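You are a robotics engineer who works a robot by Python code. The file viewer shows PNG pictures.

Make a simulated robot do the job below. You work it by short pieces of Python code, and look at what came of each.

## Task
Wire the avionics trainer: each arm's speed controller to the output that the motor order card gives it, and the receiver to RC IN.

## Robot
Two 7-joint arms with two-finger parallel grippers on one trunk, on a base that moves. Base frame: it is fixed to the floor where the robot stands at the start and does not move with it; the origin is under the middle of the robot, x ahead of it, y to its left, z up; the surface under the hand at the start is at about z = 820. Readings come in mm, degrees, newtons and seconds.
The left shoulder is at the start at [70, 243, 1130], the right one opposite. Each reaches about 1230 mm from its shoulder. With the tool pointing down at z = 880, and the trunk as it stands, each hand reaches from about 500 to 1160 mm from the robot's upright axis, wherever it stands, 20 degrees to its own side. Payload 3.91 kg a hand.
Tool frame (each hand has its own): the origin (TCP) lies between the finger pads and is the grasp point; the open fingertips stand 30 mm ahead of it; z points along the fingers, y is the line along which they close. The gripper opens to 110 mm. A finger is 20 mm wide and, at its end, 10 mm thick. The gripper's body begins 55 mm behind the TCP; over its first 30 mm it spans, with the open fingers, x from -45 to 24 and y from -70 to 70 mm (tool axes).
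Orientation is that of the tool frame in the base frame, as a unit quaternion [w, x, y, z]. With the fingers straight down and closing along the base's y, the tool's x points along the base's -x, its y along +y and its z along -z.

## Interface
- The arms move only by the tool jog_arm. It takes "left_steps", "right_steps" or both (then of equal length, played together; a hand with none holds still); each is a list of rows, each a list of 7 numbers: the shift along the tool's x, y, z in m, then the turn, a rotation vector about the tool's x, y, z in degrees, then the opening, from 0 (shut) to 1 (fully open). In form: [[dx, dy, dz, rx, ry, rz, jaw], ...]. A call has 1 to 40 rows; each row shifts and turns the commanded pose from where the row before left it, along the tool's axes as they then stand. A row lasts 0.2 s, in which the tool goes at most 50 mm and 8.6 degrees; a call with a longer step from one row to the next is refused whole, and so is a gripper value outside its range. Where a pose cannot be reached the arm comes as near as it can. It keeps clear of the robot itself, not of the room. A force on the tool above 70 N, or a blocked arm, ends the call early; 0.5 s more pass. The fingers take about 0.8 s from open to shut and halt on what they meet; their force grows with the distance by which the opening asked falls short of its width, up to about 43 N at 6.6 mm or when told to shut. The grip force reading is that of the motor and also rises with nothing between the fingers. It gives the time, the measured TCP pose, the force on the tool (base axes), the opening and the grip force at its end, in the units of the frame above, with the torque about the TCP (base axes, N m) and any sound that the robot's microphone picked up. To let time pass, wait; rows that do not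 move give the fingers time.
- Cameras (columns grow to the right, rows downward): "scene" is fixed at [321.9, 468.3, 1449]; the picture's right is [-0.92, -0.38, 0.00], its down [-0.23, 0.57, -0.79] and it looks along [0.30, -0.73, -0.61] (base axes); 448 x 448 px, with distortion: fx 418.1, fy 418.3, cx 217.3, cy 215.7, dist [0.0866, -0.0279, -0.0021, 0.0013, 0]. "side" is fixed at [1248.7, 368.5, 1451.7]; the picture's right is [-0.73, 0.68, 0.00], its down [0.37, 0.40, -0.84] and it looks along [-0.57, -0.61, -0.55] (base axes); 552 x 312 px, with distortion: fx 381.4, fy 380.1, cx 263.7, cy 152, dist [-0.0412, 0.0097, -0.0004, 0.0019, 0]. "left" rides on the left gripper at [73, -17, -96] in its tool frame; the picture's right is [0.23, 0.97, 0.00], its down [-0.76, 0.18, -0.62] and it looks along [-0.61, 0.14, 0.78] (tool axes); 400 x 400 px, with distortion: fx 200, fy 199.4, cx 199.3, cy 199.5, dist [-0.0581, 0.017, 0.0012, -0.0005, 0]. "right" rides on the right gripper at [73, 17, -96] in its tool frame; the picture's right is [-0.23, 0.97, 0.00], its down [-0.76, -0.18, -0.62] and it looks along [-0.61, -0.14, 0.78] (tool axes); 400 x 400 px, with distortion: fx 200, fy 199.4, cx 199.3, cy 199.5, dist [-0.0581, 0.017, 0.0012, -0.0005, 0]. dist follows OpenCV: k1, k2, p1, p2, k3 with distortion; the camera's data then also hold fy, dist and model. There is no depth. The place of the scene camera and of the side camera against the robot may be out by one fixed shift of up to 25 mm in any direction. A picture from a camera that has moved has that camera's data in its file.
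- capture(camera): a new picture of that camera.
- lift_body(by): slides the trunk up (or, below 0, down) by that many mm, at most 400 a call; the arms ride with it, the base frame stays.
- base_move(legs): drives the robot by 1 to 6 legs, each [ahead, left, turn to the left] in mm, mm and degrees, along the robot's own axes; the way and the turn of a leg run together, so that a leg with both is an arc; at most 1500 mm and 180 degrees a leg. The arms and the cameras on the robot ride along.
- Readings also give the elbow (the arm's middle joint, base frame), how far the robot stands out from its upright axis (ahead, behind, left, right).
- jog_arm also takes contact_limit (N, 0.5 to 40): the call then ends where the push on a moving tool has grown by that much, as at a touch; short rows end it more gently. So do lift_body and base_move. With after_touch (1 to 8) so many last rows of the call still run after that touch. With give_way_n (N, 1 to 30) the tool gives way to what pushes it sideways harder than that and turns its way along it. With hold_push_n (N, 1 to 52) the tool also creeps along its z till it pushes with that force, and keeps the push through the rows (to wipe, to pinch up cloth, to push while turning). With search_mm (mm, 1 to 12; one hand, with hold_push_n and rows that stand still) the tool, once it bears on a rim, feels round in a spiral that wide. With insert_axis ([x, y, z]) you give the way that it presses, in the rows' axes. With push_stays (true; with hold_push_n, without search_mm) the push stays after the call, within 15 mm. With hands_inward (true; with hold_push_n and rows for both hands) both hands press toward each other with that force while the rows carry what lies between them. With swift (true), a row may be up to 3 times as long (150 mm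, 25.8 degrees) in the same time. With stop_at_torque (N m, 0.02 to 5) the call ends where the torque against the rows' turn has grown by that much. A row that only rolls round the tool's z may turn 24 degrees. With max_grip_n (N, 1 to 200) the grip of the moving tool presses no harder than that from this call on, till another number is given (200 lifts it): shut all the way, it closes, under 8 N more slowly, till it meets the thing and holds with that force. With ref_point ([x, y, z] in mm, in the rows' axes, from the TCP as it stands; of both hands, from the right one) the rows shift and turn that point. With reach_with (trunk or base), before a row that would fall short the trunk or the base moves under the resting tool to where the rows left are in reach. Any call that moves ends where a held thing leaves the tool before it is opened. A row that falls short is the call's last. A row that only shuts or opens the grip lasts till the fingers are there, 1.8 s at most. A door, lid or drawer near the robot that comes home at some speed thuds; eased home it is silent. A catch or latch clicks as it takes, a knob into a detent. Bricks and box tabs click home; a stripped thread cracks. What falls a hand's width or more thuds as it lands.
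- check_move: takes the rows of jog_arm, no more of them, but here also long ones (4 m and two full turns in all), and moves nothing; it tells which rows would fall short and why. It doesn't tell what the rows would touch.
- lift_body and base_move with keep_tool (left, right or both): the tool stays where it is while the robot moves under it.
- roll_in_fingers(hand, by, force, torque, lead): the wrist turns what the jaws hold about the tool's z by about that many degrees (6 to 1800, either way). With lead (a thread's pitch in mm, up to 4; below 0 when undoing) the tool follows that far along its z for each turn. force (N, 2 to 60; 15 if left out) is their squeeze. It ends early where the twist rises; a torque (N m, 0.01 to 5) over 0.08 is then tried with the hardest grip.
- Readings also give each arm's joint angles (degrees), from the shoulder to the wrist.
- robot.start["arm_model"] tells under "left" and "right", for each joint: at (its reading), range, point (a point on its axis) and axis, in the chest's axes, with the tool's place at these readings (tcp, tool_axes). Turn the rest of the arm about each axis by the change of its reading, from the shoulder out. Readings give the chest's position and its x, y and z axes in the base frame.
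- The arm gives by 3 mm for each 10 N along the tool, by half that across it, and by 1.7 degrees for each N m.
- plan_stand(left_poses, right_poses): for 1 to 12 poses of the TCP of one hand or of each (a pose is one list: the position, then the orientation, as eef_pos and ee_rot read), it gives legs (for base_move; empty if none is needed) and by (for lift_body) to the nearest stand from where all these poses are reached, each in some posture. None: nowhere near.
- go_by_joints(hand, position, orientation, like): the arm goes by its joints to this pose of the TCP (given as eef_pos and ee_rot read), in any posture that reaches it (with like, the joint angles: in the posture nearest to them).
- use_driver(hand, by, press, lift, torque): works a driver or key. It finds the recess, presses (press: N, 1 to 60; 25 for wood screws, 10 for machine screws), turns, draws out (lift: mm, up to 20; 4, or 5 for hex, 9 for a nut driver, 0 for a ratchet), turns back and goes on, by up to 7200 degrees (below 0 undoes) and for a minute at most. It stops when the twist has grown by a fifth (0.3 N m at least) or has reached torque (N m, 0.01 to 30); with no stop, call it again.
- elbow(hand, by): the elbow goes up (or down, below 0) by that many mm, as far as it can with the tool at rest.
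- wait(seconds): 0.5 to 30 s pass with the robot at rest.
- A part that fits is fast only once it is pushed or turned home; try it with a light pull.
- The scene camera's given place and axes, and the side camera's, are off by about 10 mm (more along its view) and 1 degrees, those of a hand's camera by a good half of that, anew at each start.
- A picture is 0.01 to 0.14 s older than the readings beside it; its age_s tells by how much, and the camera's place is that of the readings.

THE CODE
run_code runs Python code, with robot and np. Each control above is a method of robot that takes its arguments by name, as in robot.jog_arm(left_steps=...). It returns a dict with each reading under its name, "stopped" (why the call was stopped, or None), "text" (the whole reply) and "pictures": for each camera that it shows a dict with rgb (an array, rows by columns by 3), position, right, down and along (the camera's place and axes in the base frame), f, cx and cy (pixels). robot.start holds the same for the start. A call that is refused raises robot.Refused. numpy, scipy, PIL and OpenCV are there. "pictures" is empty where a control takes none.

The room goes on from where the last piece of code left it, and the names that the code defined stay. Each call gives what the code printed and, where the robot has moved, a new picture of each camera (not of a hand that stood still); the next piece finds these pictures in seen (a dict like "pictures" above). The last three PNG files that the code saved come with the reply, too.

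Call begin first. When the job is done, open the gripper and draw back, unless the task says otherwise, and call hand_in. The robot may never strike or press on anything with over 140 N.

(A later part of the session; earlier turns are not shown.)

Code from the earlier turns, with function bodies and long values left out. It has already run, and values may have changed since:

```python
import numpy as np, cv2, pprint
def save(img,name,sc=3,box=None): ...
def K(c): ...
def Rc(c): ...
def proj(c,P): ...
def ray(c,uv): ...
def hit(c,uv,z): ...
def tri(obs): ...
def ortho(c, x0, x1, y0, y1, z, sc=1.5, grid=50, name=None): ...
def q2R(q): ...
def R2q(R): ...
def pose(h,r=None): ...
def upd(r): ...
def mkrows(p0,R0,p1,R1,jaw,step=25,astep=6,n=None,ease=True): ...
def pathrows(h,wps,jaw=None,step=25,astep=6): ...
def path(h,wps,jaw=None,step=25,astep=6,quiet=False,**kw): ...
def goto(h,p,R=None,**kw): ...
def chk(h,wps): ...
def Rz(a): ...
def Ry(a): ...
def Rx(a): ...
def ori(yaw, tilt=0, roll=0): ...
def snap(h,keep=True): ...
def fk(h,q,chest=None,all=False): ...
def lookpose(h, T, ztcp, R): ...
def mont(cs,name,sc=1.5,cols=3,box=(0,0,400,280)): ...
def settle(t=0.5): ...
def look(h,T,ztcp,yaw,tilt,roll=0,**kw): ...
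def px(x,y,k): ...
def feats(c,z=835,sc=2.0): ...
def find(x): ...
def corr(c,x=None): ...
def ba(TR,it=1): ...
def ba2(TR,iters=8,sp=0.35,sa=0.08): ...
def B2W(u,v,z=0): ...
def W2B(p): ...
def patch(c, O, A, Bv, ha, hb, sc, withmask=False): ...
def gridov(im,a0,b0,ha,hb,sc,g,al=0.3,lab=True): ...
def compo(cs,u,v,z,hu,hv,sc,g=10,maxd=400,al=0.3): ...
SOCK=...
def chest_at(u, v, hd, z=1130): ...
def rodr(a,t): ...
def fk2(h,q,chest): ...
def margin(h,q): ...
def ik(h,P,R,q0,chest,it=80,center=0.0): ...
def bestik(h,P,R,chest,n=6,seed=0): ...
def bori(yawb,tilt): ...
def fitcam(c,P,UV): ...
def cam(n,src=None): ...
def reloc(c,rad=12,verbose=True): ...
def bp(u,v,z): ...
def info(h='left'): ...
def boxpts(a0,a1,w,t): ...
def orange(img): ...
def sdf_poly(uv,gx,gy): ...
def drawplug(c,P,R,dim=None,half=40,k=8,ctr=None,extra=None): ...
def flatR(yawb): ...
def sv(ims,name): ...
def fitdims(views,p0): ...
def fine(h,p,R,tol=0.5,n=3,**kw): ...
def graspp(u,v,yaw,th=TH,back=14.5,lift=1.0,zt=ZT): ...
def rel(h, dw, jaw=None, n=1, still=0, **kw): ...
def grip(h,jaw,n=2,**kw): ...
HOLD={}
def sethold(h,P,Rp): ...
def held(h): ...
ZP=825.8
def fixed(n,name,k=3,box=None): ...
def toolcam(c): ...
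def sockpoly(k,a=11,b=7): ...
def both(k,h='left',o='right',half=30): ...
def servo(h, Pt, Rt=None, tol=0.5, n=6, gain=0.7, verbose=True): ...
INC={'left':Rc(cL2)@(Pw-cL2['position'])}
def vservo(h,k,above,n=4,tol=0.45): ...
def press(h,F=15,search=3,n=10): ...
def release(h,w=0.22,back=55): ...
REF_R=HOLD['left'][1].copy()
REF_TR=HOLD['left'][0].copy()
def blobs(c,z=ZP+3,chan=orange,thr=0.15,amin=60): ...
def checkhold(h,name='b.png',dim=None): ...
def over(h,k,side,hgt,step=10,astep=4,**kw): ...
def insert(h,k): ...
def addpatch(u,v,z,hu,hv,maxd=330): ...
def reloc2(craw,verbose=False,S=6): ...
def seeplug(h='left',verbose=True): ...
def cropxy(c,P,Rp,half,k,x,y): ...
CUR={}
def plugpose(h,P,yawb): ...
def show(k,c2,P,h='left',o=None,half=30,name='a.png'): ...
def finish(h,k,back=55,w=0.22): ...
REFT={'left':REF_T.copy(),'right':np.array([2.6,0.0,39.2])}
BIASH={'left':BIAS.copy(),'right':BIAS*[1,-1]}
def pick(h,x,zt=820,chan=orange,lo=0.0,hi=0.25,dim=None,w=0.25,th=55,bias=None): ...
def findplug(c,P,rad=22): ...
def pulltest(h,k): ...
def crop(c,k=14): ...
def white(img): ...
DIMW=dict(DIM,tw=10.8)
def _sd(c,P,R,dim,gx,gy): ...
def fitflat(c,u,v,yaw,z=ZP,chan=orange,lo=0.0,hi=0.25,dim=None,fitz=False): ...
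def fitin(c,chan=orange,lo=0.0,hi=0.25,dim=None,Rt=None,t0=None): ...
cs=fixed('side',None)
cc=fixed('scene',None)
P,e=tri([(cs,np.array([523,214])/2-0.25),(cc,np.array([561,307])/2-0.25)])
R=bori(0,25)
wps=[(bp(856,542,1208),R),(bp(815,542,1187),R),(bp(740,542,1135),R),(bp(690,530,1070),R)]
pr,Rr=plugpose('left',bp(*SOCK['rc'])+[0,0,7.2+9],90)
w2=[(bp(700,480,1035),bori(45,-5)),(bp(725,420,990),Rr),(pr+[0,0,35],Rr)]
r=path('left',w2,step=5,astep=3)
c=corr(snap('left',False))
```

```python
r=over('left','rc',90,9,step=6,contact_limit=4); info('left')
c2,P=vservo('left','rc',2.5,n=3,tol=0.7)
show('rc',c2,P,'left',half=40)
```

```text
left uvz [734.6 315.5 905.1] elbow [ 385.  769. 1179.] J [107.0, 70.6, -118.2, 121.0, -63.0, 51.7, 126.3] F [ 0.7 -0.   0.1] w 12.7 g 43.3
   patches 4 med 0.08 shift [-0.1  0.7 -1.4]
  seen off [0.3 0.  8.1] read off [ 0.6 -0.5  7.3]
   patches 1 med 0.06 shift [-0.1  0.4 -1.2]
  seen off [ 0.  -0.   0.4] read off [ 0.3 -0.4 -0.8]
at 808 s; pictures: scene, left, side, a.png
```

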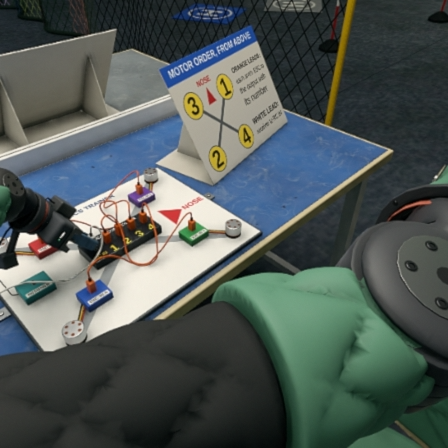

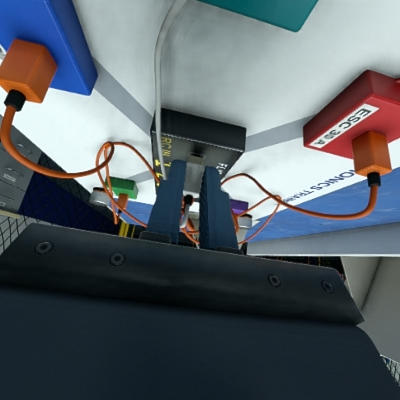

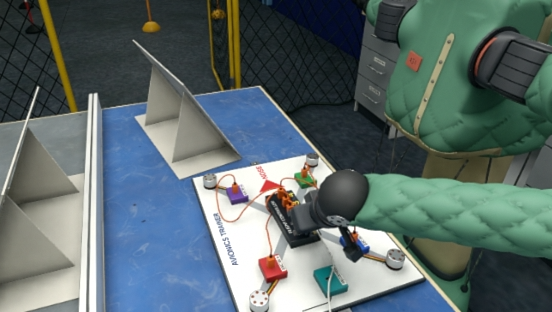

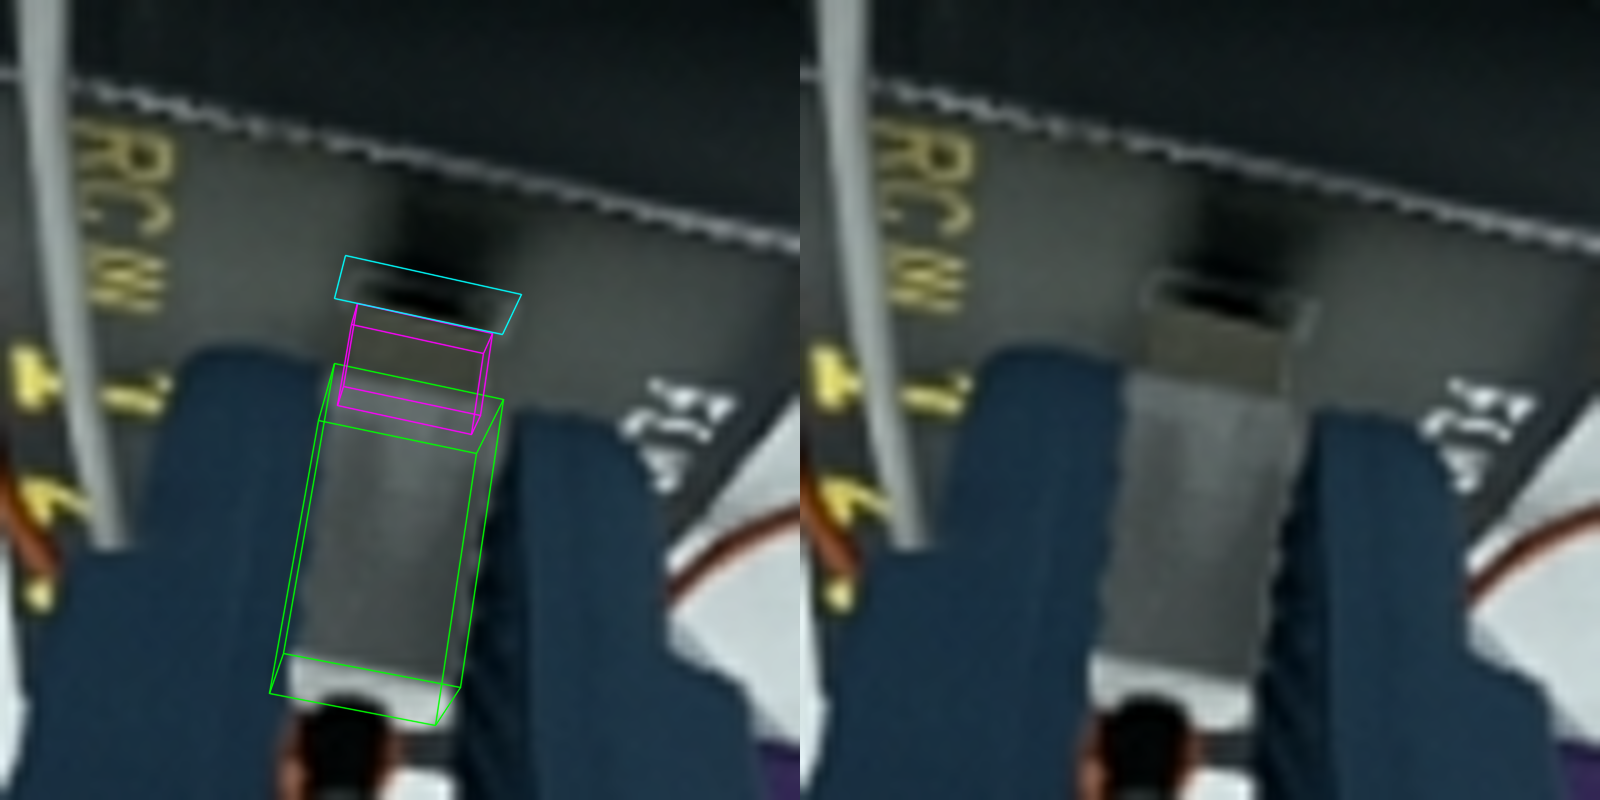

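```python
ok,d=insert('left','rc'); print(ok,d); info('left')
```

```text
STOPPED: stopped in row 10 (left hand): it sank and bears again, or is held from two sides; the commanded pose is now the measured one
heard: snap
the left tool went since the first touch: [0.7, -0.1, -7.6]
   patches 1 med 0.05 shift [ 0.2  0.4 -0.7]
plug over socket [ 0.5 -1.1 -0.5]
True [ 0.4552588  -1.07509087 -0.46121664]
left uvz [734.1 316.2 885.8] elbow [ 387.  772. 1168.] J [103.8, 70.7, -117.4, 119.9, -60.7, 50.0, 122.3] F [-1.6  2.3  0.5] w 12.7 g 43.4
at 812 s; pictures: scene, left, side, a.png
```

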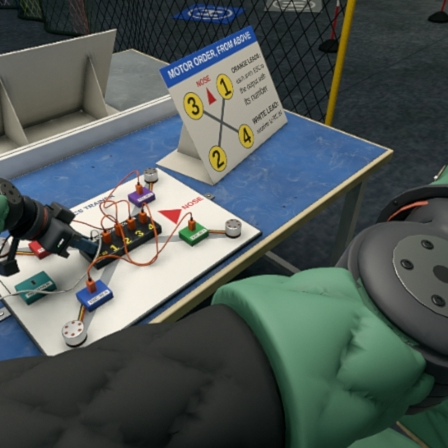

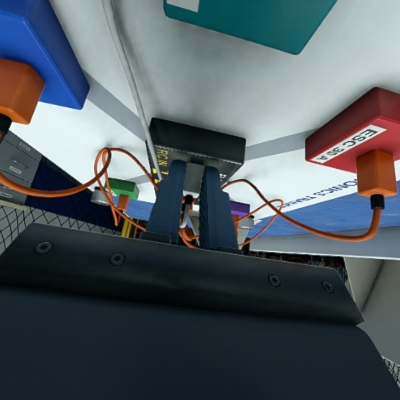

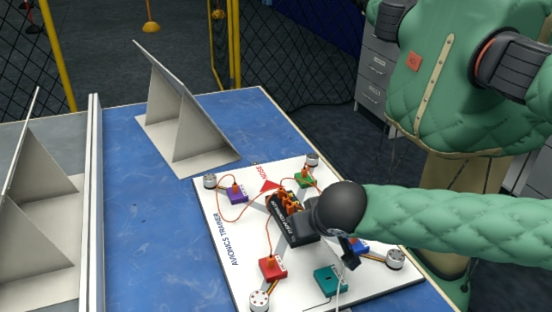

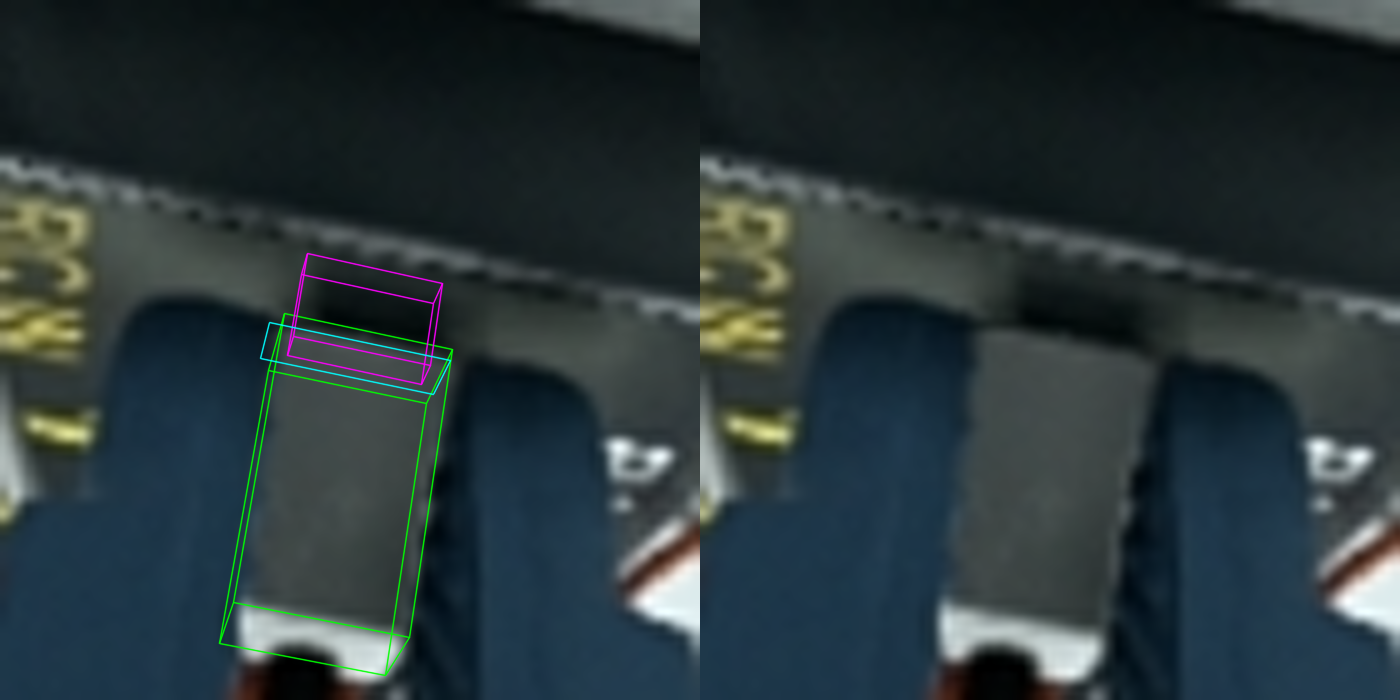

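```python
finish('left','rc',back=55,w=0.19)
c=corr(snap('left',False)); save(c['rgb'],'a.png',2,None)
fixed('scene','b.png',4,(0,150,220,400)); fixed('side','c.png',4,(220,130,450,312))
```

```text
pull Fz [0.7, -2.79] plug over socket [ 1.5 -2.1 -0.8]
force before release [-2.7  1.7  9.4]
left uvz [735.2 348.5 919.9] elbow [ 358.  783. 1168.] J [105.5, 73.9, -114.9, 119.3, -58.4, 55.4, 120.7] F [ 0.2 -0.9 -0.1] w 20.8 g 0.0
at 821 s; pictures: scene, left, side, a.png, b.png, c.png
```

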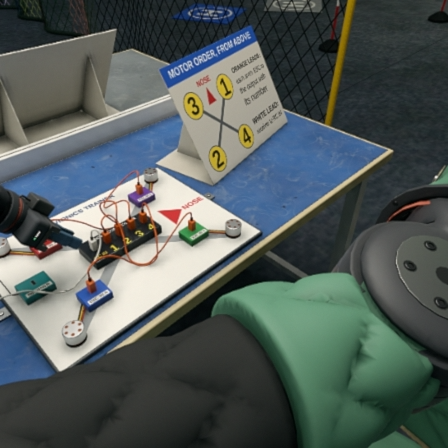

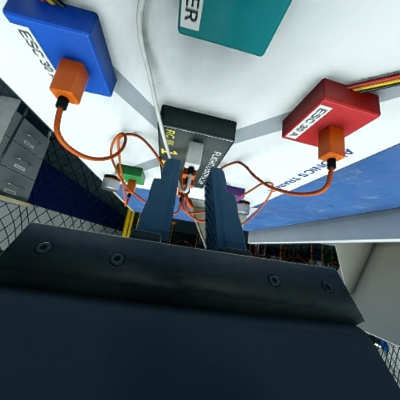

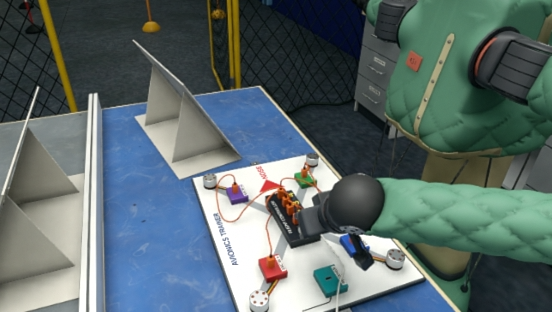

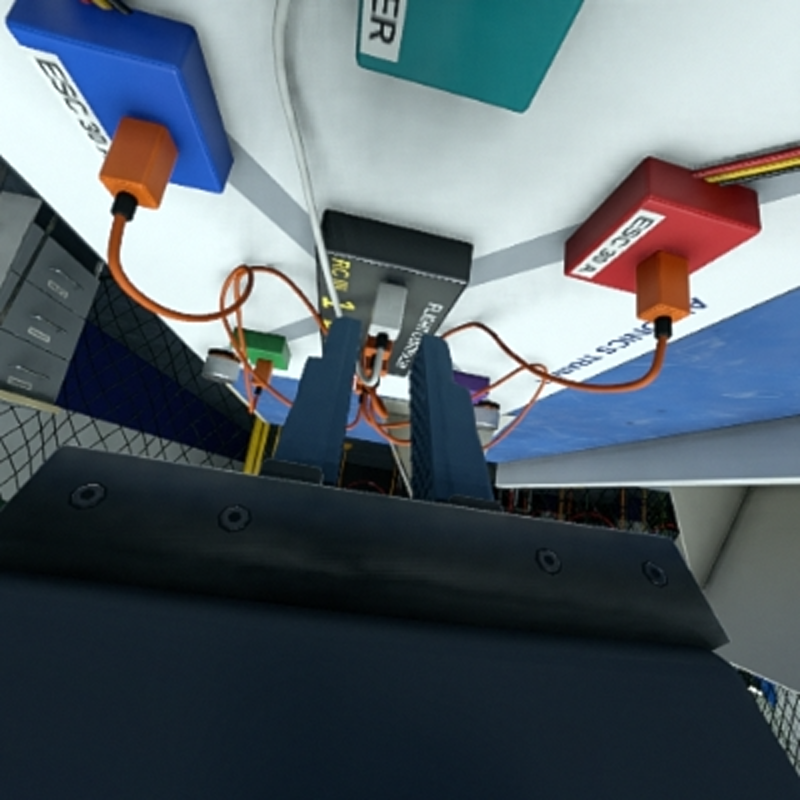

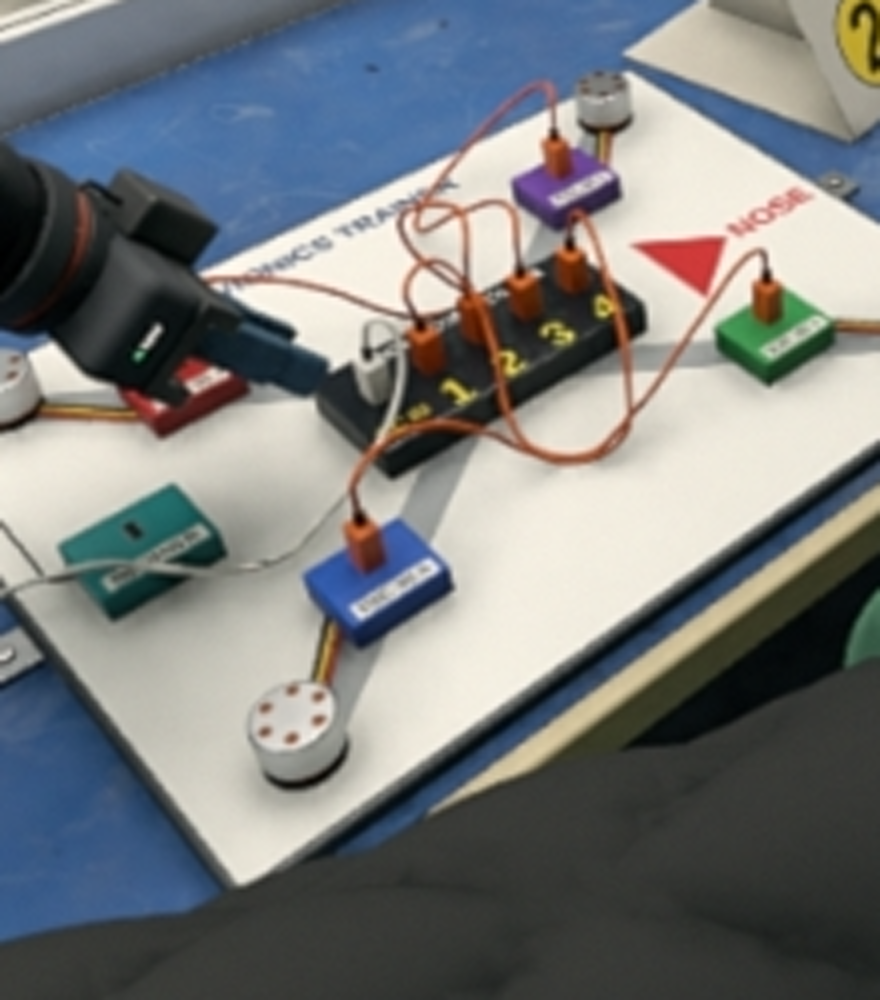

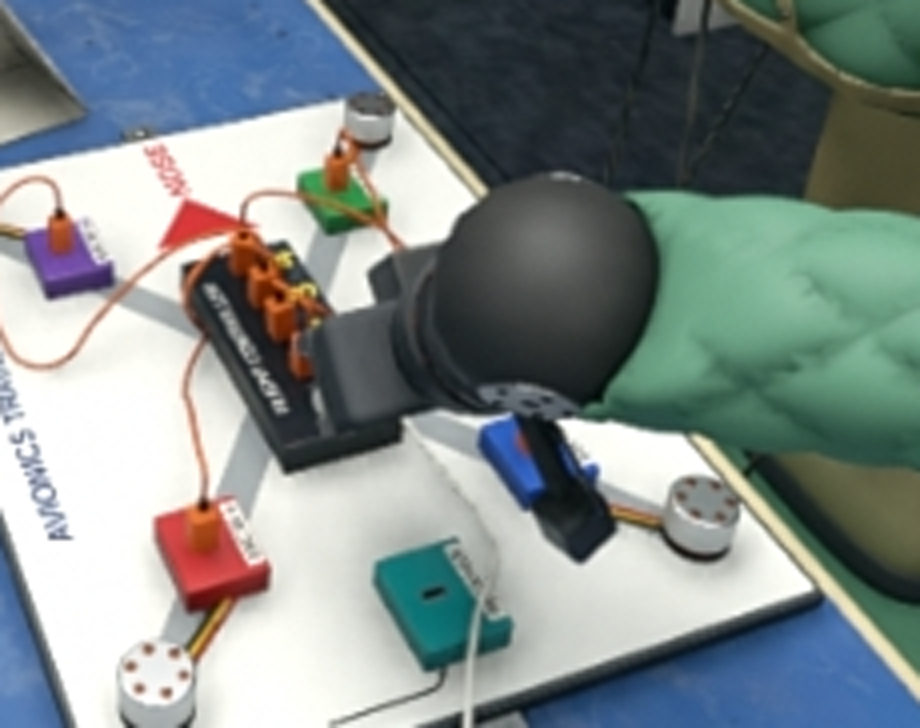

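```python
p0,R0=pose('left')
wps=[(p0+B2W(0,50,70),R0),(bp(730,470,1030),bori(45,0)),(bp(720,520,1000),bori(0,35))]
r=chk('left',wps)
if 'every row' in r['text']:
    r=path('left',wps,step=15,astep=6,jaw=0.3); settle(); info('left')
    c=corr(snap('left',False)); save(c['rgb'],'a.png',2,None)
    print(blobs(c,chan=white,thr=0.75,amin=30))
```

```text
every row is in reach
left at [865.7 195.6 999.8] err [-0.2 -1.7 -0.2] aerr [-0.  -0.3  0.3] F [-0.7, -0.4, 0.2] w 32.5 J [115.8, 91.2, -112.1, 131.6, -112.3, 66.9, 45.3]
left uvz [ 719.6  519.  1000.6] elbow [ 206.  814. 1127.] J [115.8, 91.3, -112.1, 131.6, -112.3, 66.9, 45.3] F [0.6 0.3 0.5] w 32.5 g 0.0
[([745.5, 476.8], np.float64(83.5), 53685), ([794.0, 541.3], np.float64(19.9), 181), ([730.9, 488.1], np.float64(153.0), 186), ([734.8, 267.0], np.float64(86.3), 140), ([656.4, 463.2], np.float64(9.5), 304), ([706.1, 283.2], np.float64(98.0), 122), ([707.1, 144.0], np.float64(75.5), 70), ([559.8, 172.5], np.float64(69.0), 49)]
at 827 s; pictures: scene, left, side, a.png
```

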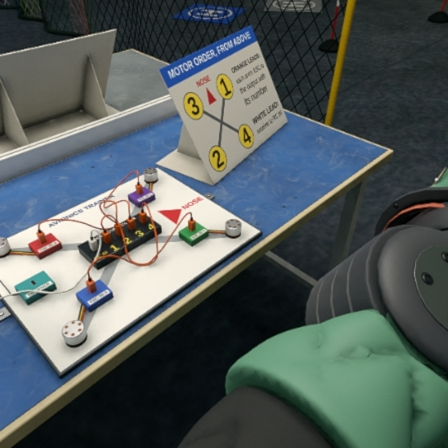

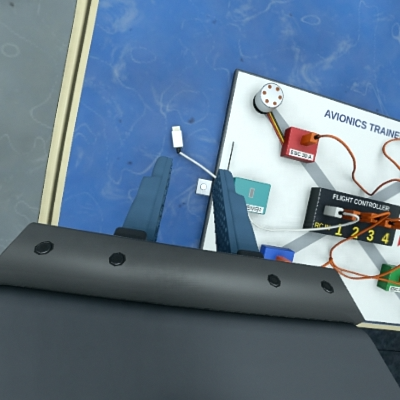

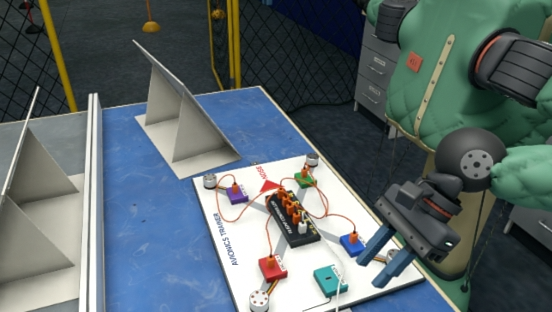

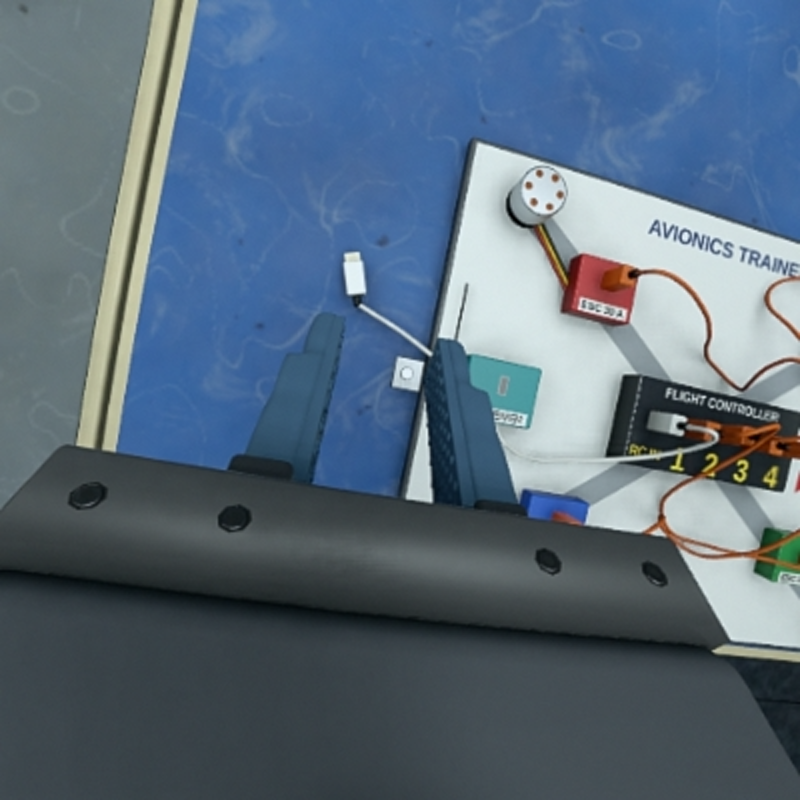

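```python
x=fitflat(c,803,544.5,20,chan=white,lo=0.52,hi=0.8,dim=DIMW); print(x)
def virt(x,hy):
    a=np.radians(x[2]); b=np.radians(hy); k=10.0
    return np.array([x[0]-k*np.cos(a)+k*np.cos(b),x[1]-k*np.sin(a)+k*np.sin(b),hy])
xv=virt(x,8)
p,R=graspp(*xv,lift=45)
pg,_=graspp(*xv,lift=0,back=15.5)
for yy in(-70,70):
    print([np.round(W2B(pg+R@np.array(q)),0) for q in((-45,yy,-55),(-45,yy,-85),(24,yy,-55))])
r=chk('left',[(p,R),(pg,R)])
r=goto('left',p,R,step=12,jaw=0.25); settle()
c=corr(snap('left',False)); x=fitflat(c,*x,chan=white,lo=0.52,hi=0.8,dim=DIMW); print(x)
sv(drawplug(c,bp(x[0],x[1],ZP),flatR(x[2]),DIMW,half=35,k=10),'a.png')
fixed('scene','b.png',4,(0,150,220,400)); fixed('side','c.png',4,(220,130,480,312))
```

```text
[802.80978636 543.83427028  18.66220824]
[array([689., 597., 839.]), array([665., 593., 856.]), array([729., 602., 896.])]
[array([709., 458., 839.]), array([684., 455., 856.]), array([748., 464., 896.])]
every row is in reach
left at [919.7 192.1 887. ] err [ 0.7 -1.6 -2.6] aerr [-0.   0.3 -0.1] F [1.0, -0.4, 0.1] w 28.0 J [102.5, 88.1, -119.7, 129.0, -156.0, 49.7, 77.5]
[804.92800991 543.56061558  17.95163976]
at 830 s; pictures: scene, left, side, a.png, b.png, c.png
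```

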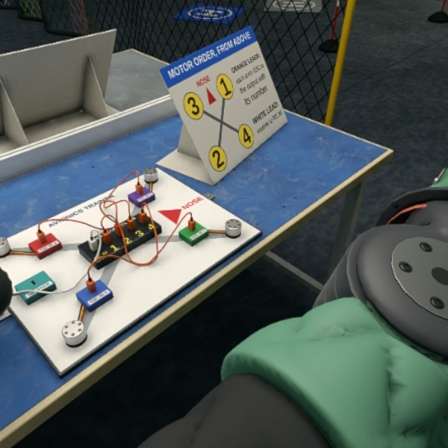

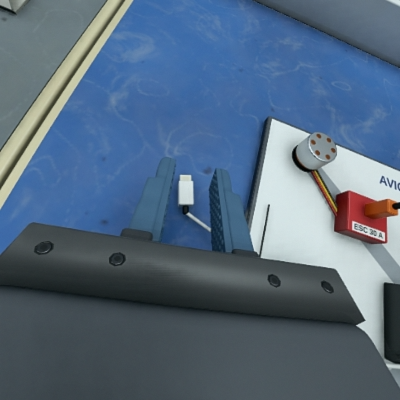

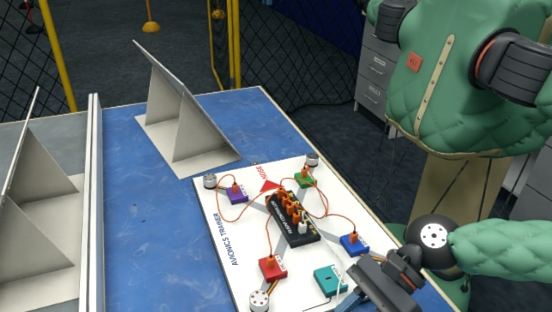

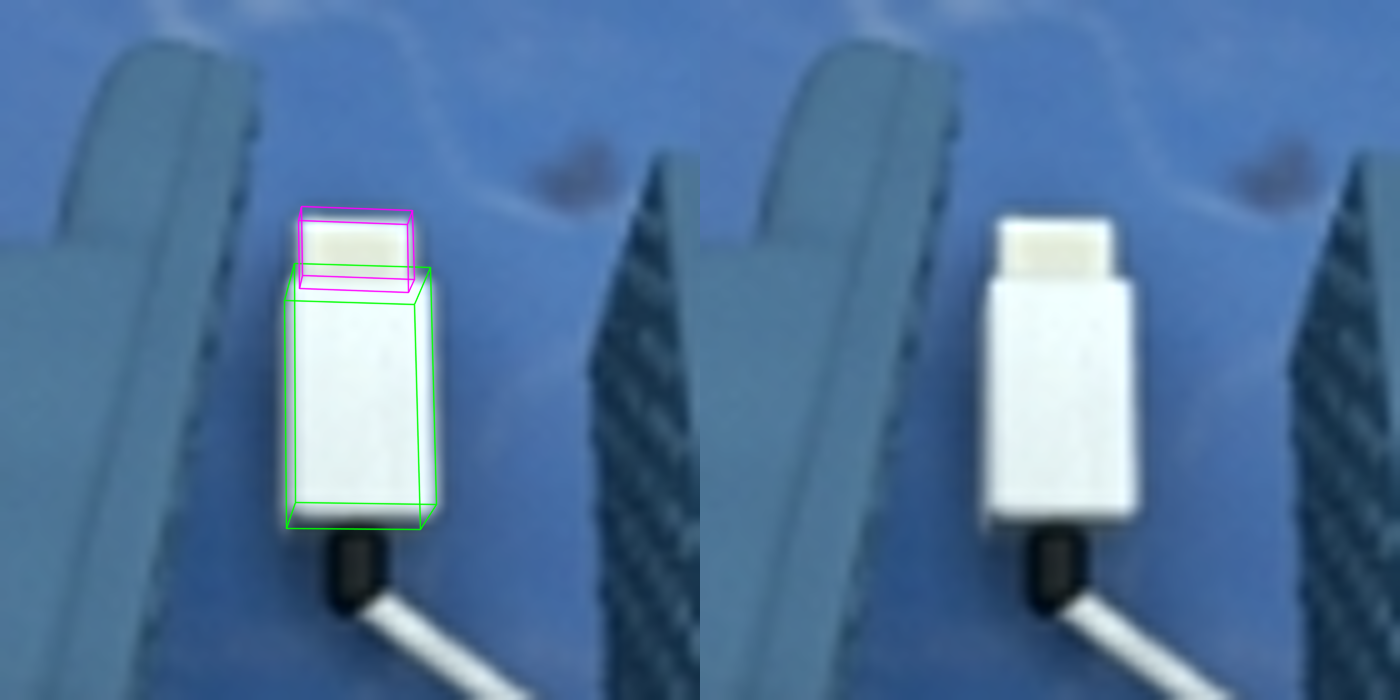

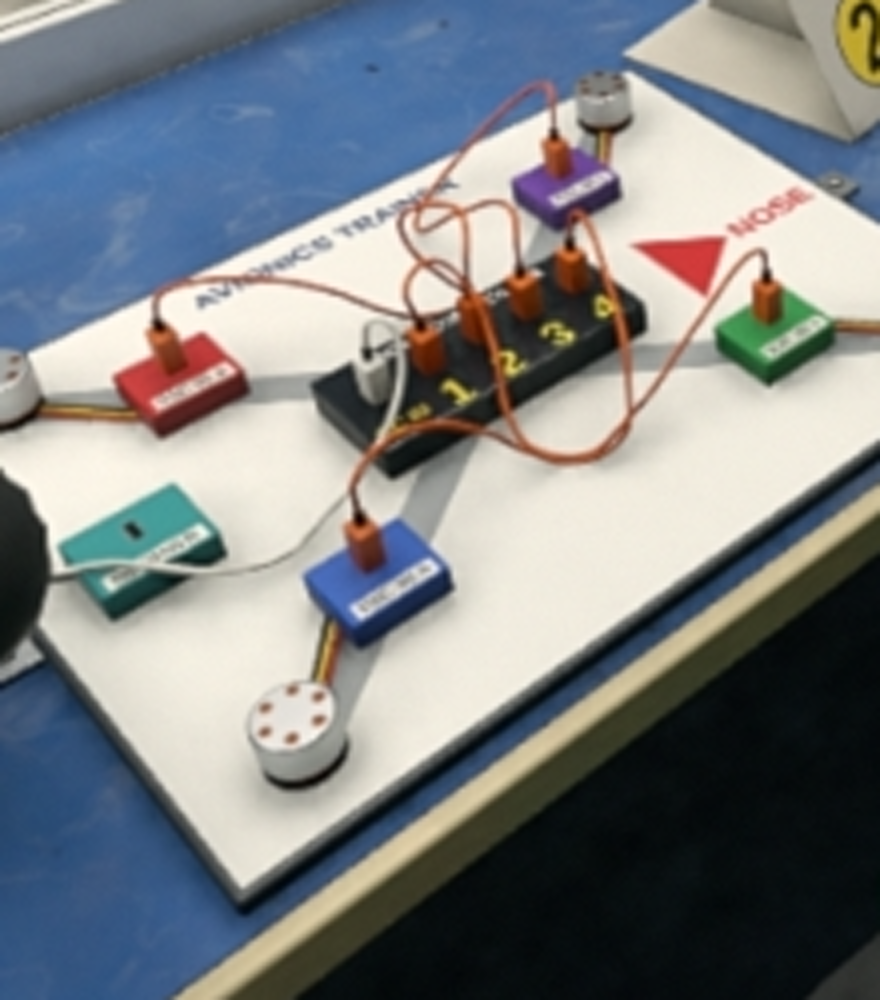

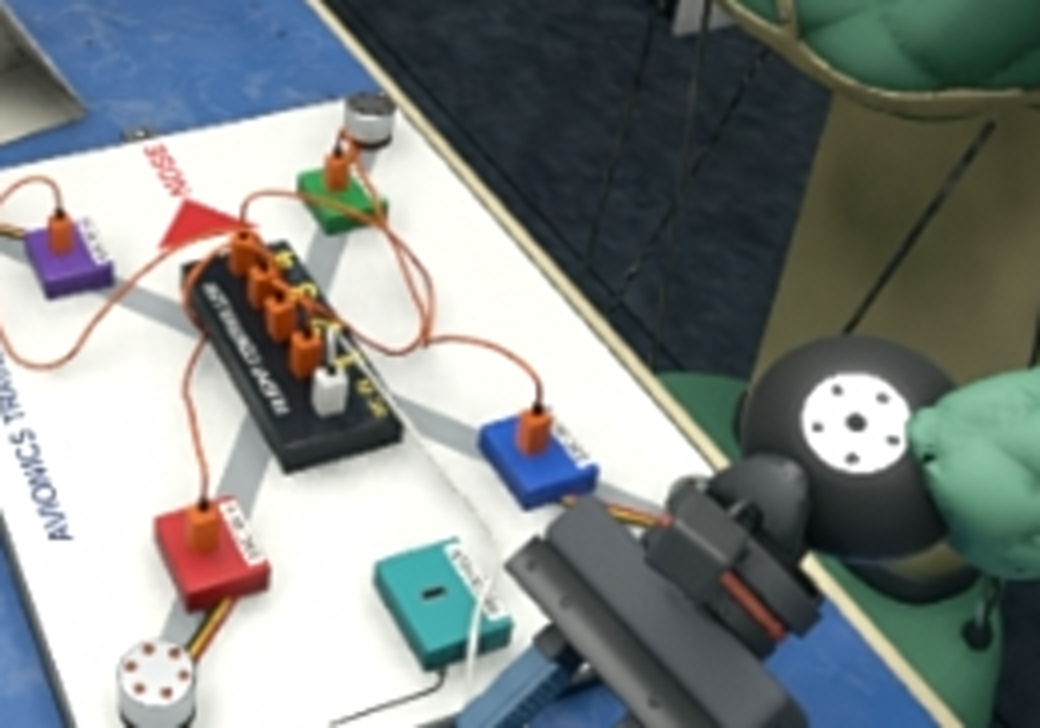

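```python
def pick2(h,x,hy,zt=820,chan=white,lo=0.52,hi=0.8,dim=DIMW,w=0.25,th=55):
    zp=zt+5.8; T0=REFT[h]; bias=BIASH[h]
    xv=virt(x,hy)
    p,R=graspp(xv[0],xv[1],hy,th=th,back=15.5,lift=14,zt=zt)
    r=goto(h,p,R,step=8,jaw=w,contact_limit=5,quiet=True); settle()
    if r['stopped']: info(h); return None
    craw=snap(h,False); c=corr(craw); x=fitflat(c,*x,z=zp,chan=chan,lo=lo,hi=hi,dim=dim); print('fit',np.round(x,1)); xv=virt(x,hy)
    tc=toolcam(craw); Pt=tc['position']+Rc(tc).T@Rc(c)@(bp(xv[0],xv[1],zp)-c['position'])
    pp,RR=pose(h); d=W2B(RR@(Pt-(T0+REF_R[:,0]*bias[0]+[0,bias[1]*0.5,0]))); print('to go',np.round(d,1))
    im0=drawplug(c,bp(x[0],x[1],zp),flatR(x[2]),dim,half=35)[0]
    if np.linalg.norm(d[:2])>6: sv([im0],'a.png'); return None
    goto(h,pp+B2W(d[0],d[1],-5),R,step=3,quiet=True,contact_limit=5)
    r=rel(h,(0,0,-14),n=14,contact_limit=3)
    pp,RR=pose(h); zc=(pp+RR@np.array([-10,0,30.]))[2]; print('corner z',round(zc,1))
    if abs(zc-zt)>3: sv([im0],'a.png'); info(h); return None
    rel(h,(0,0,0.8),still=1); grip(h,(dim['W']+7)/110); grip(h,0.0,3); settle(); info(h)
    c5=snap(h,False); f=fitin(c5,chan,lo,hi,dim,t0=T0); print('in hand',np.round(f-bias,1))
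    sh=REF_R[:,0]*(f[0]-bias[0])
    HOLD[h]=(REF_TR+sh,REF_R.copy()); tc=toolcam(c5); INC[h]=Rc(tc)@(REFT[h]+sh-tc['position']); CUR['dim']=dim
    sv([im0,drawplug(tc,REFT[h]+sh,REF_R,dim,half=35)[0]],'a.png')
    return c5
c5=pick2('left',x,8); print(c5 is not None)
```

```text
fit [805.2 542.9  18. ]
to go [  2.5  -0.6 -16.2]
STOPPED: stopped in row 13 (left hand): the force on the tool changed by as much as was asked; the commanded pose now lies on the row's line, as far along as the tool got
corner z 820.2
left uvz [773.8 538.7 845.3] elbow [ 247.  811. 1121.] J [97.9, 86.3, -120.6, 127.1, -163.3, 47.7, 83.7] F [ 0.3  0.9 -0.6] w 12.9 g 43.2
in hand [-0.9 -0.2]
True
at 839 s; pictures: scene, left, side, a.png
```

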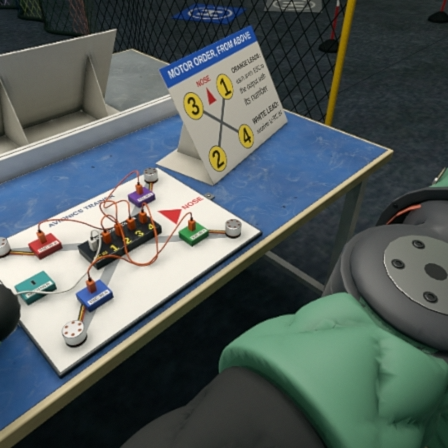

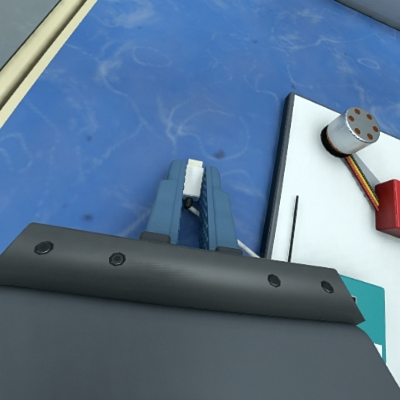

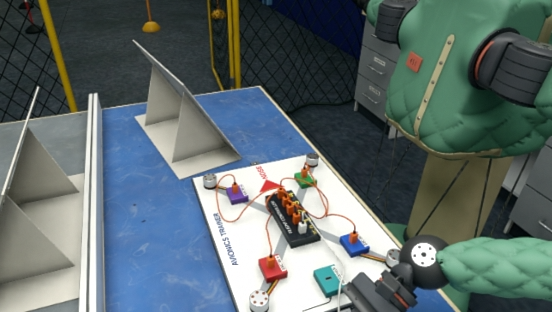

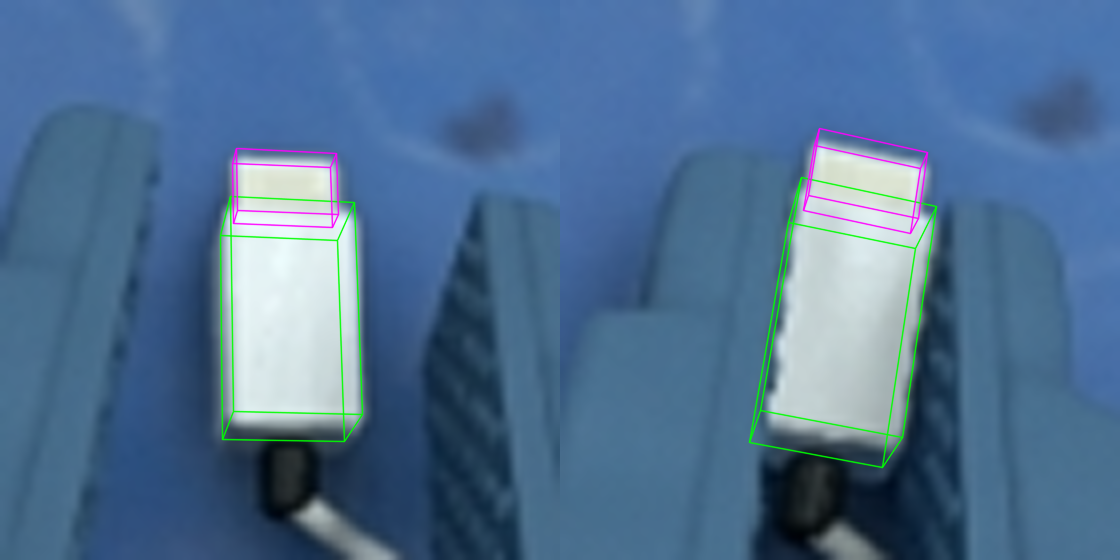

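```python
p0,R0=pose('left')
pr,Rr=plugpose('left',bp(*SOCK['rx'])+[0,0,7.2+9],90)
wps=[(p0+B2W(0,-8,40),R0),(bp(760,500,945),bori(8,35)),(bp(745,470,965),bori(40,0)),(pr+[0,0,50],Rr)]
r=chk('left',wps+[(pr-[0,0,16],Rr)])
if 'every row' in r['text']:
    r=path('left',wps,step=6,astep=3.5); settle(1.0); info('left')
    c=corr(snap('left',False)); save(c['rgb'],'a.png',2,None)
    fixed('scene','b.png',4,(0,150,220,400)); fixed('side','c.png',4,(220,130,480,312))
```

```text
every row is in reach
left at [849.9 117.3 950.9] err [-1.  -0.5  1.9] aerr [-0.2 -0.   0.1] F [0.4, -1.0, -0.1] w 12.8 J [101.8, 80.6, -105.9, 115.1, -58.6, 66.7, 116.4]
left uvz [736.5 440.1 950.9] elbow [ 301.  802. 1148.] J [101.8, 80.6, -105.9, 115.1, -58.6, 66.7, 116.4] F [0.2 0.2 0.3] w 12.8 g 42.8
at 851 s; pictures: scene, left, side, a.png, b.png, c.png
```

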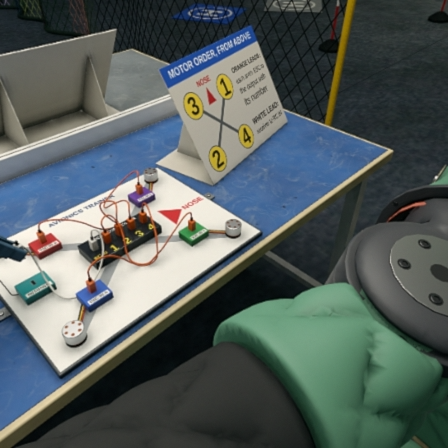

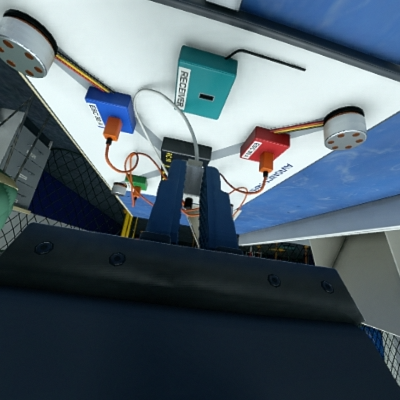

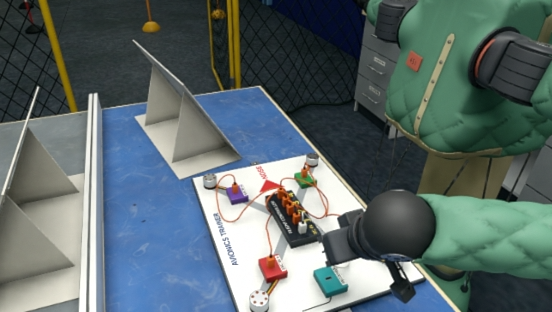

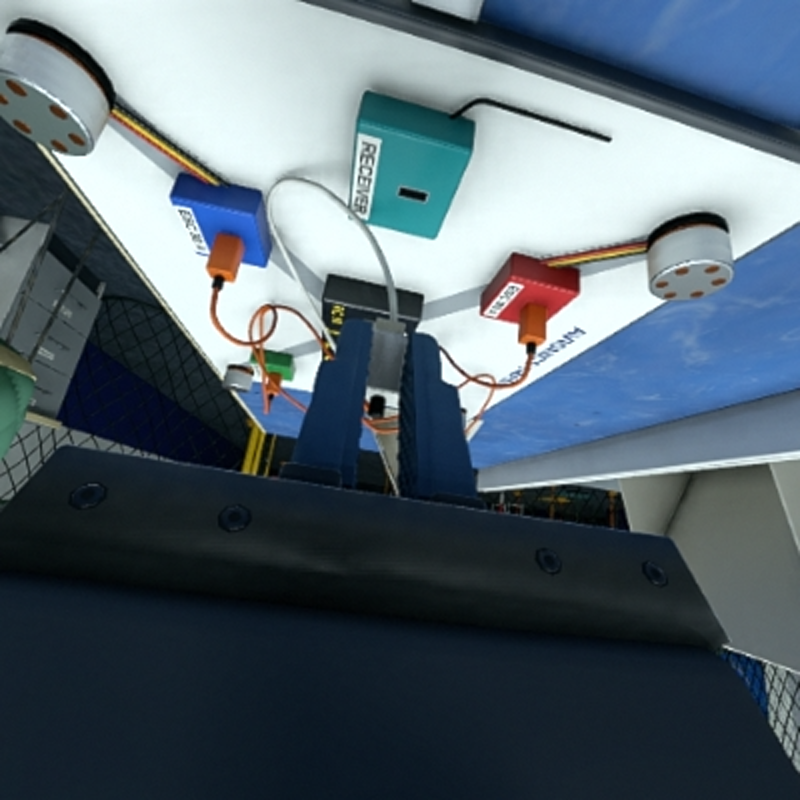

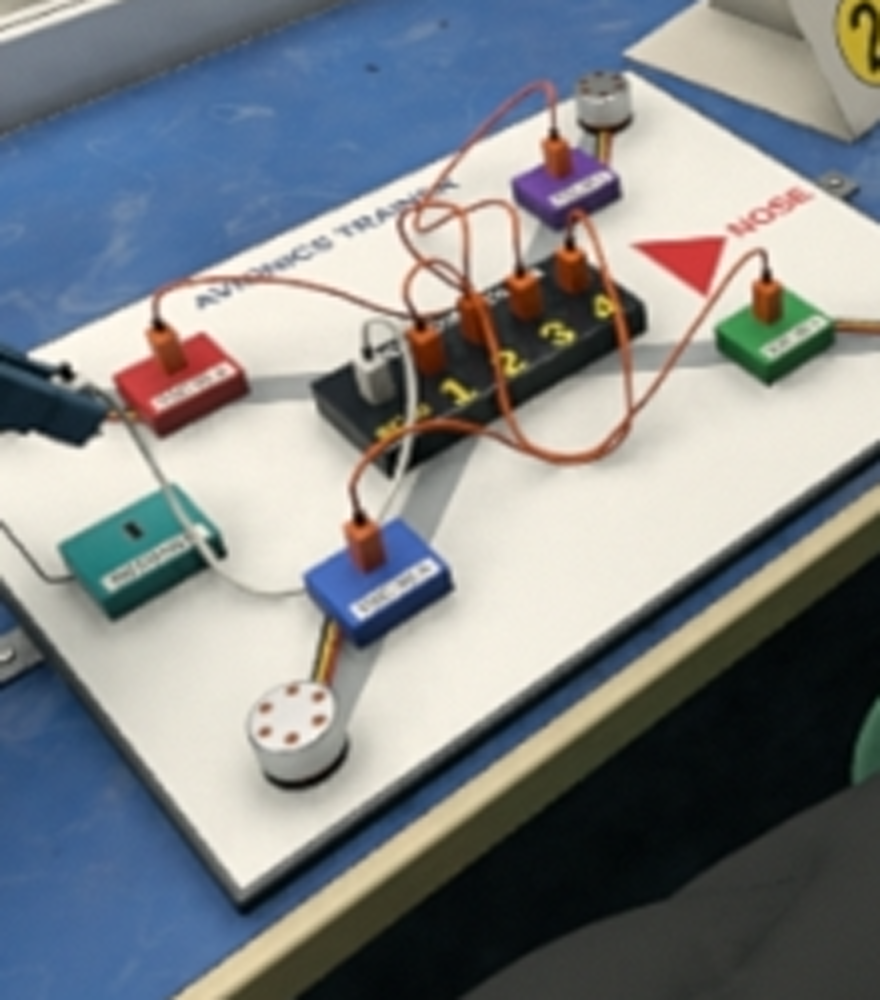

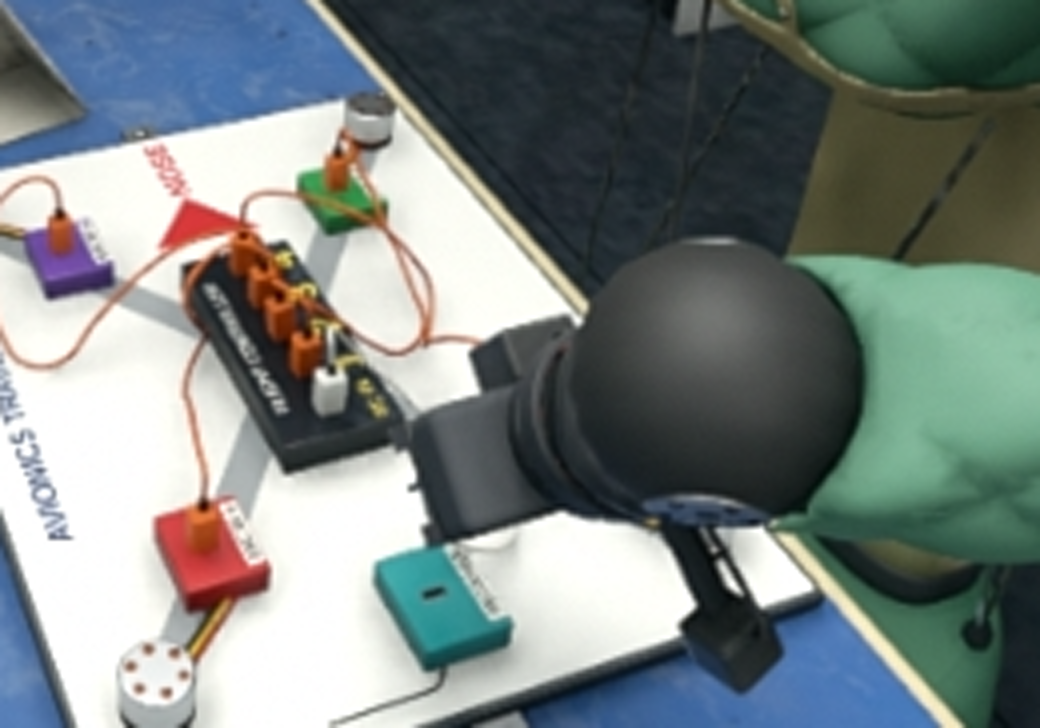

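```python
r=over('left','rx',90,9,step=5,contact_limit=4); info('left')
c2,P,off=seeplug('left'); print(np.round(W2B(P-bp(*SOCK['rx'])),1))
show('rx',c2,P,'left',half=45)
```

```text
left uvz [738.1 439.6 898.9] elbow [ 306.  798. 1142.] J [102.0, 79.8, -111.6, 114.4, -59.4, 62.3, 113.4] F [-0.2  0.8  0.9] w 12.8 g 43.4
   patches 3 med 0.15 shift [-0.3  1.  -0.2]
[ 0.7 -0.2 17.1]
at 854 s; pictures: scene, left, side, a.png
```

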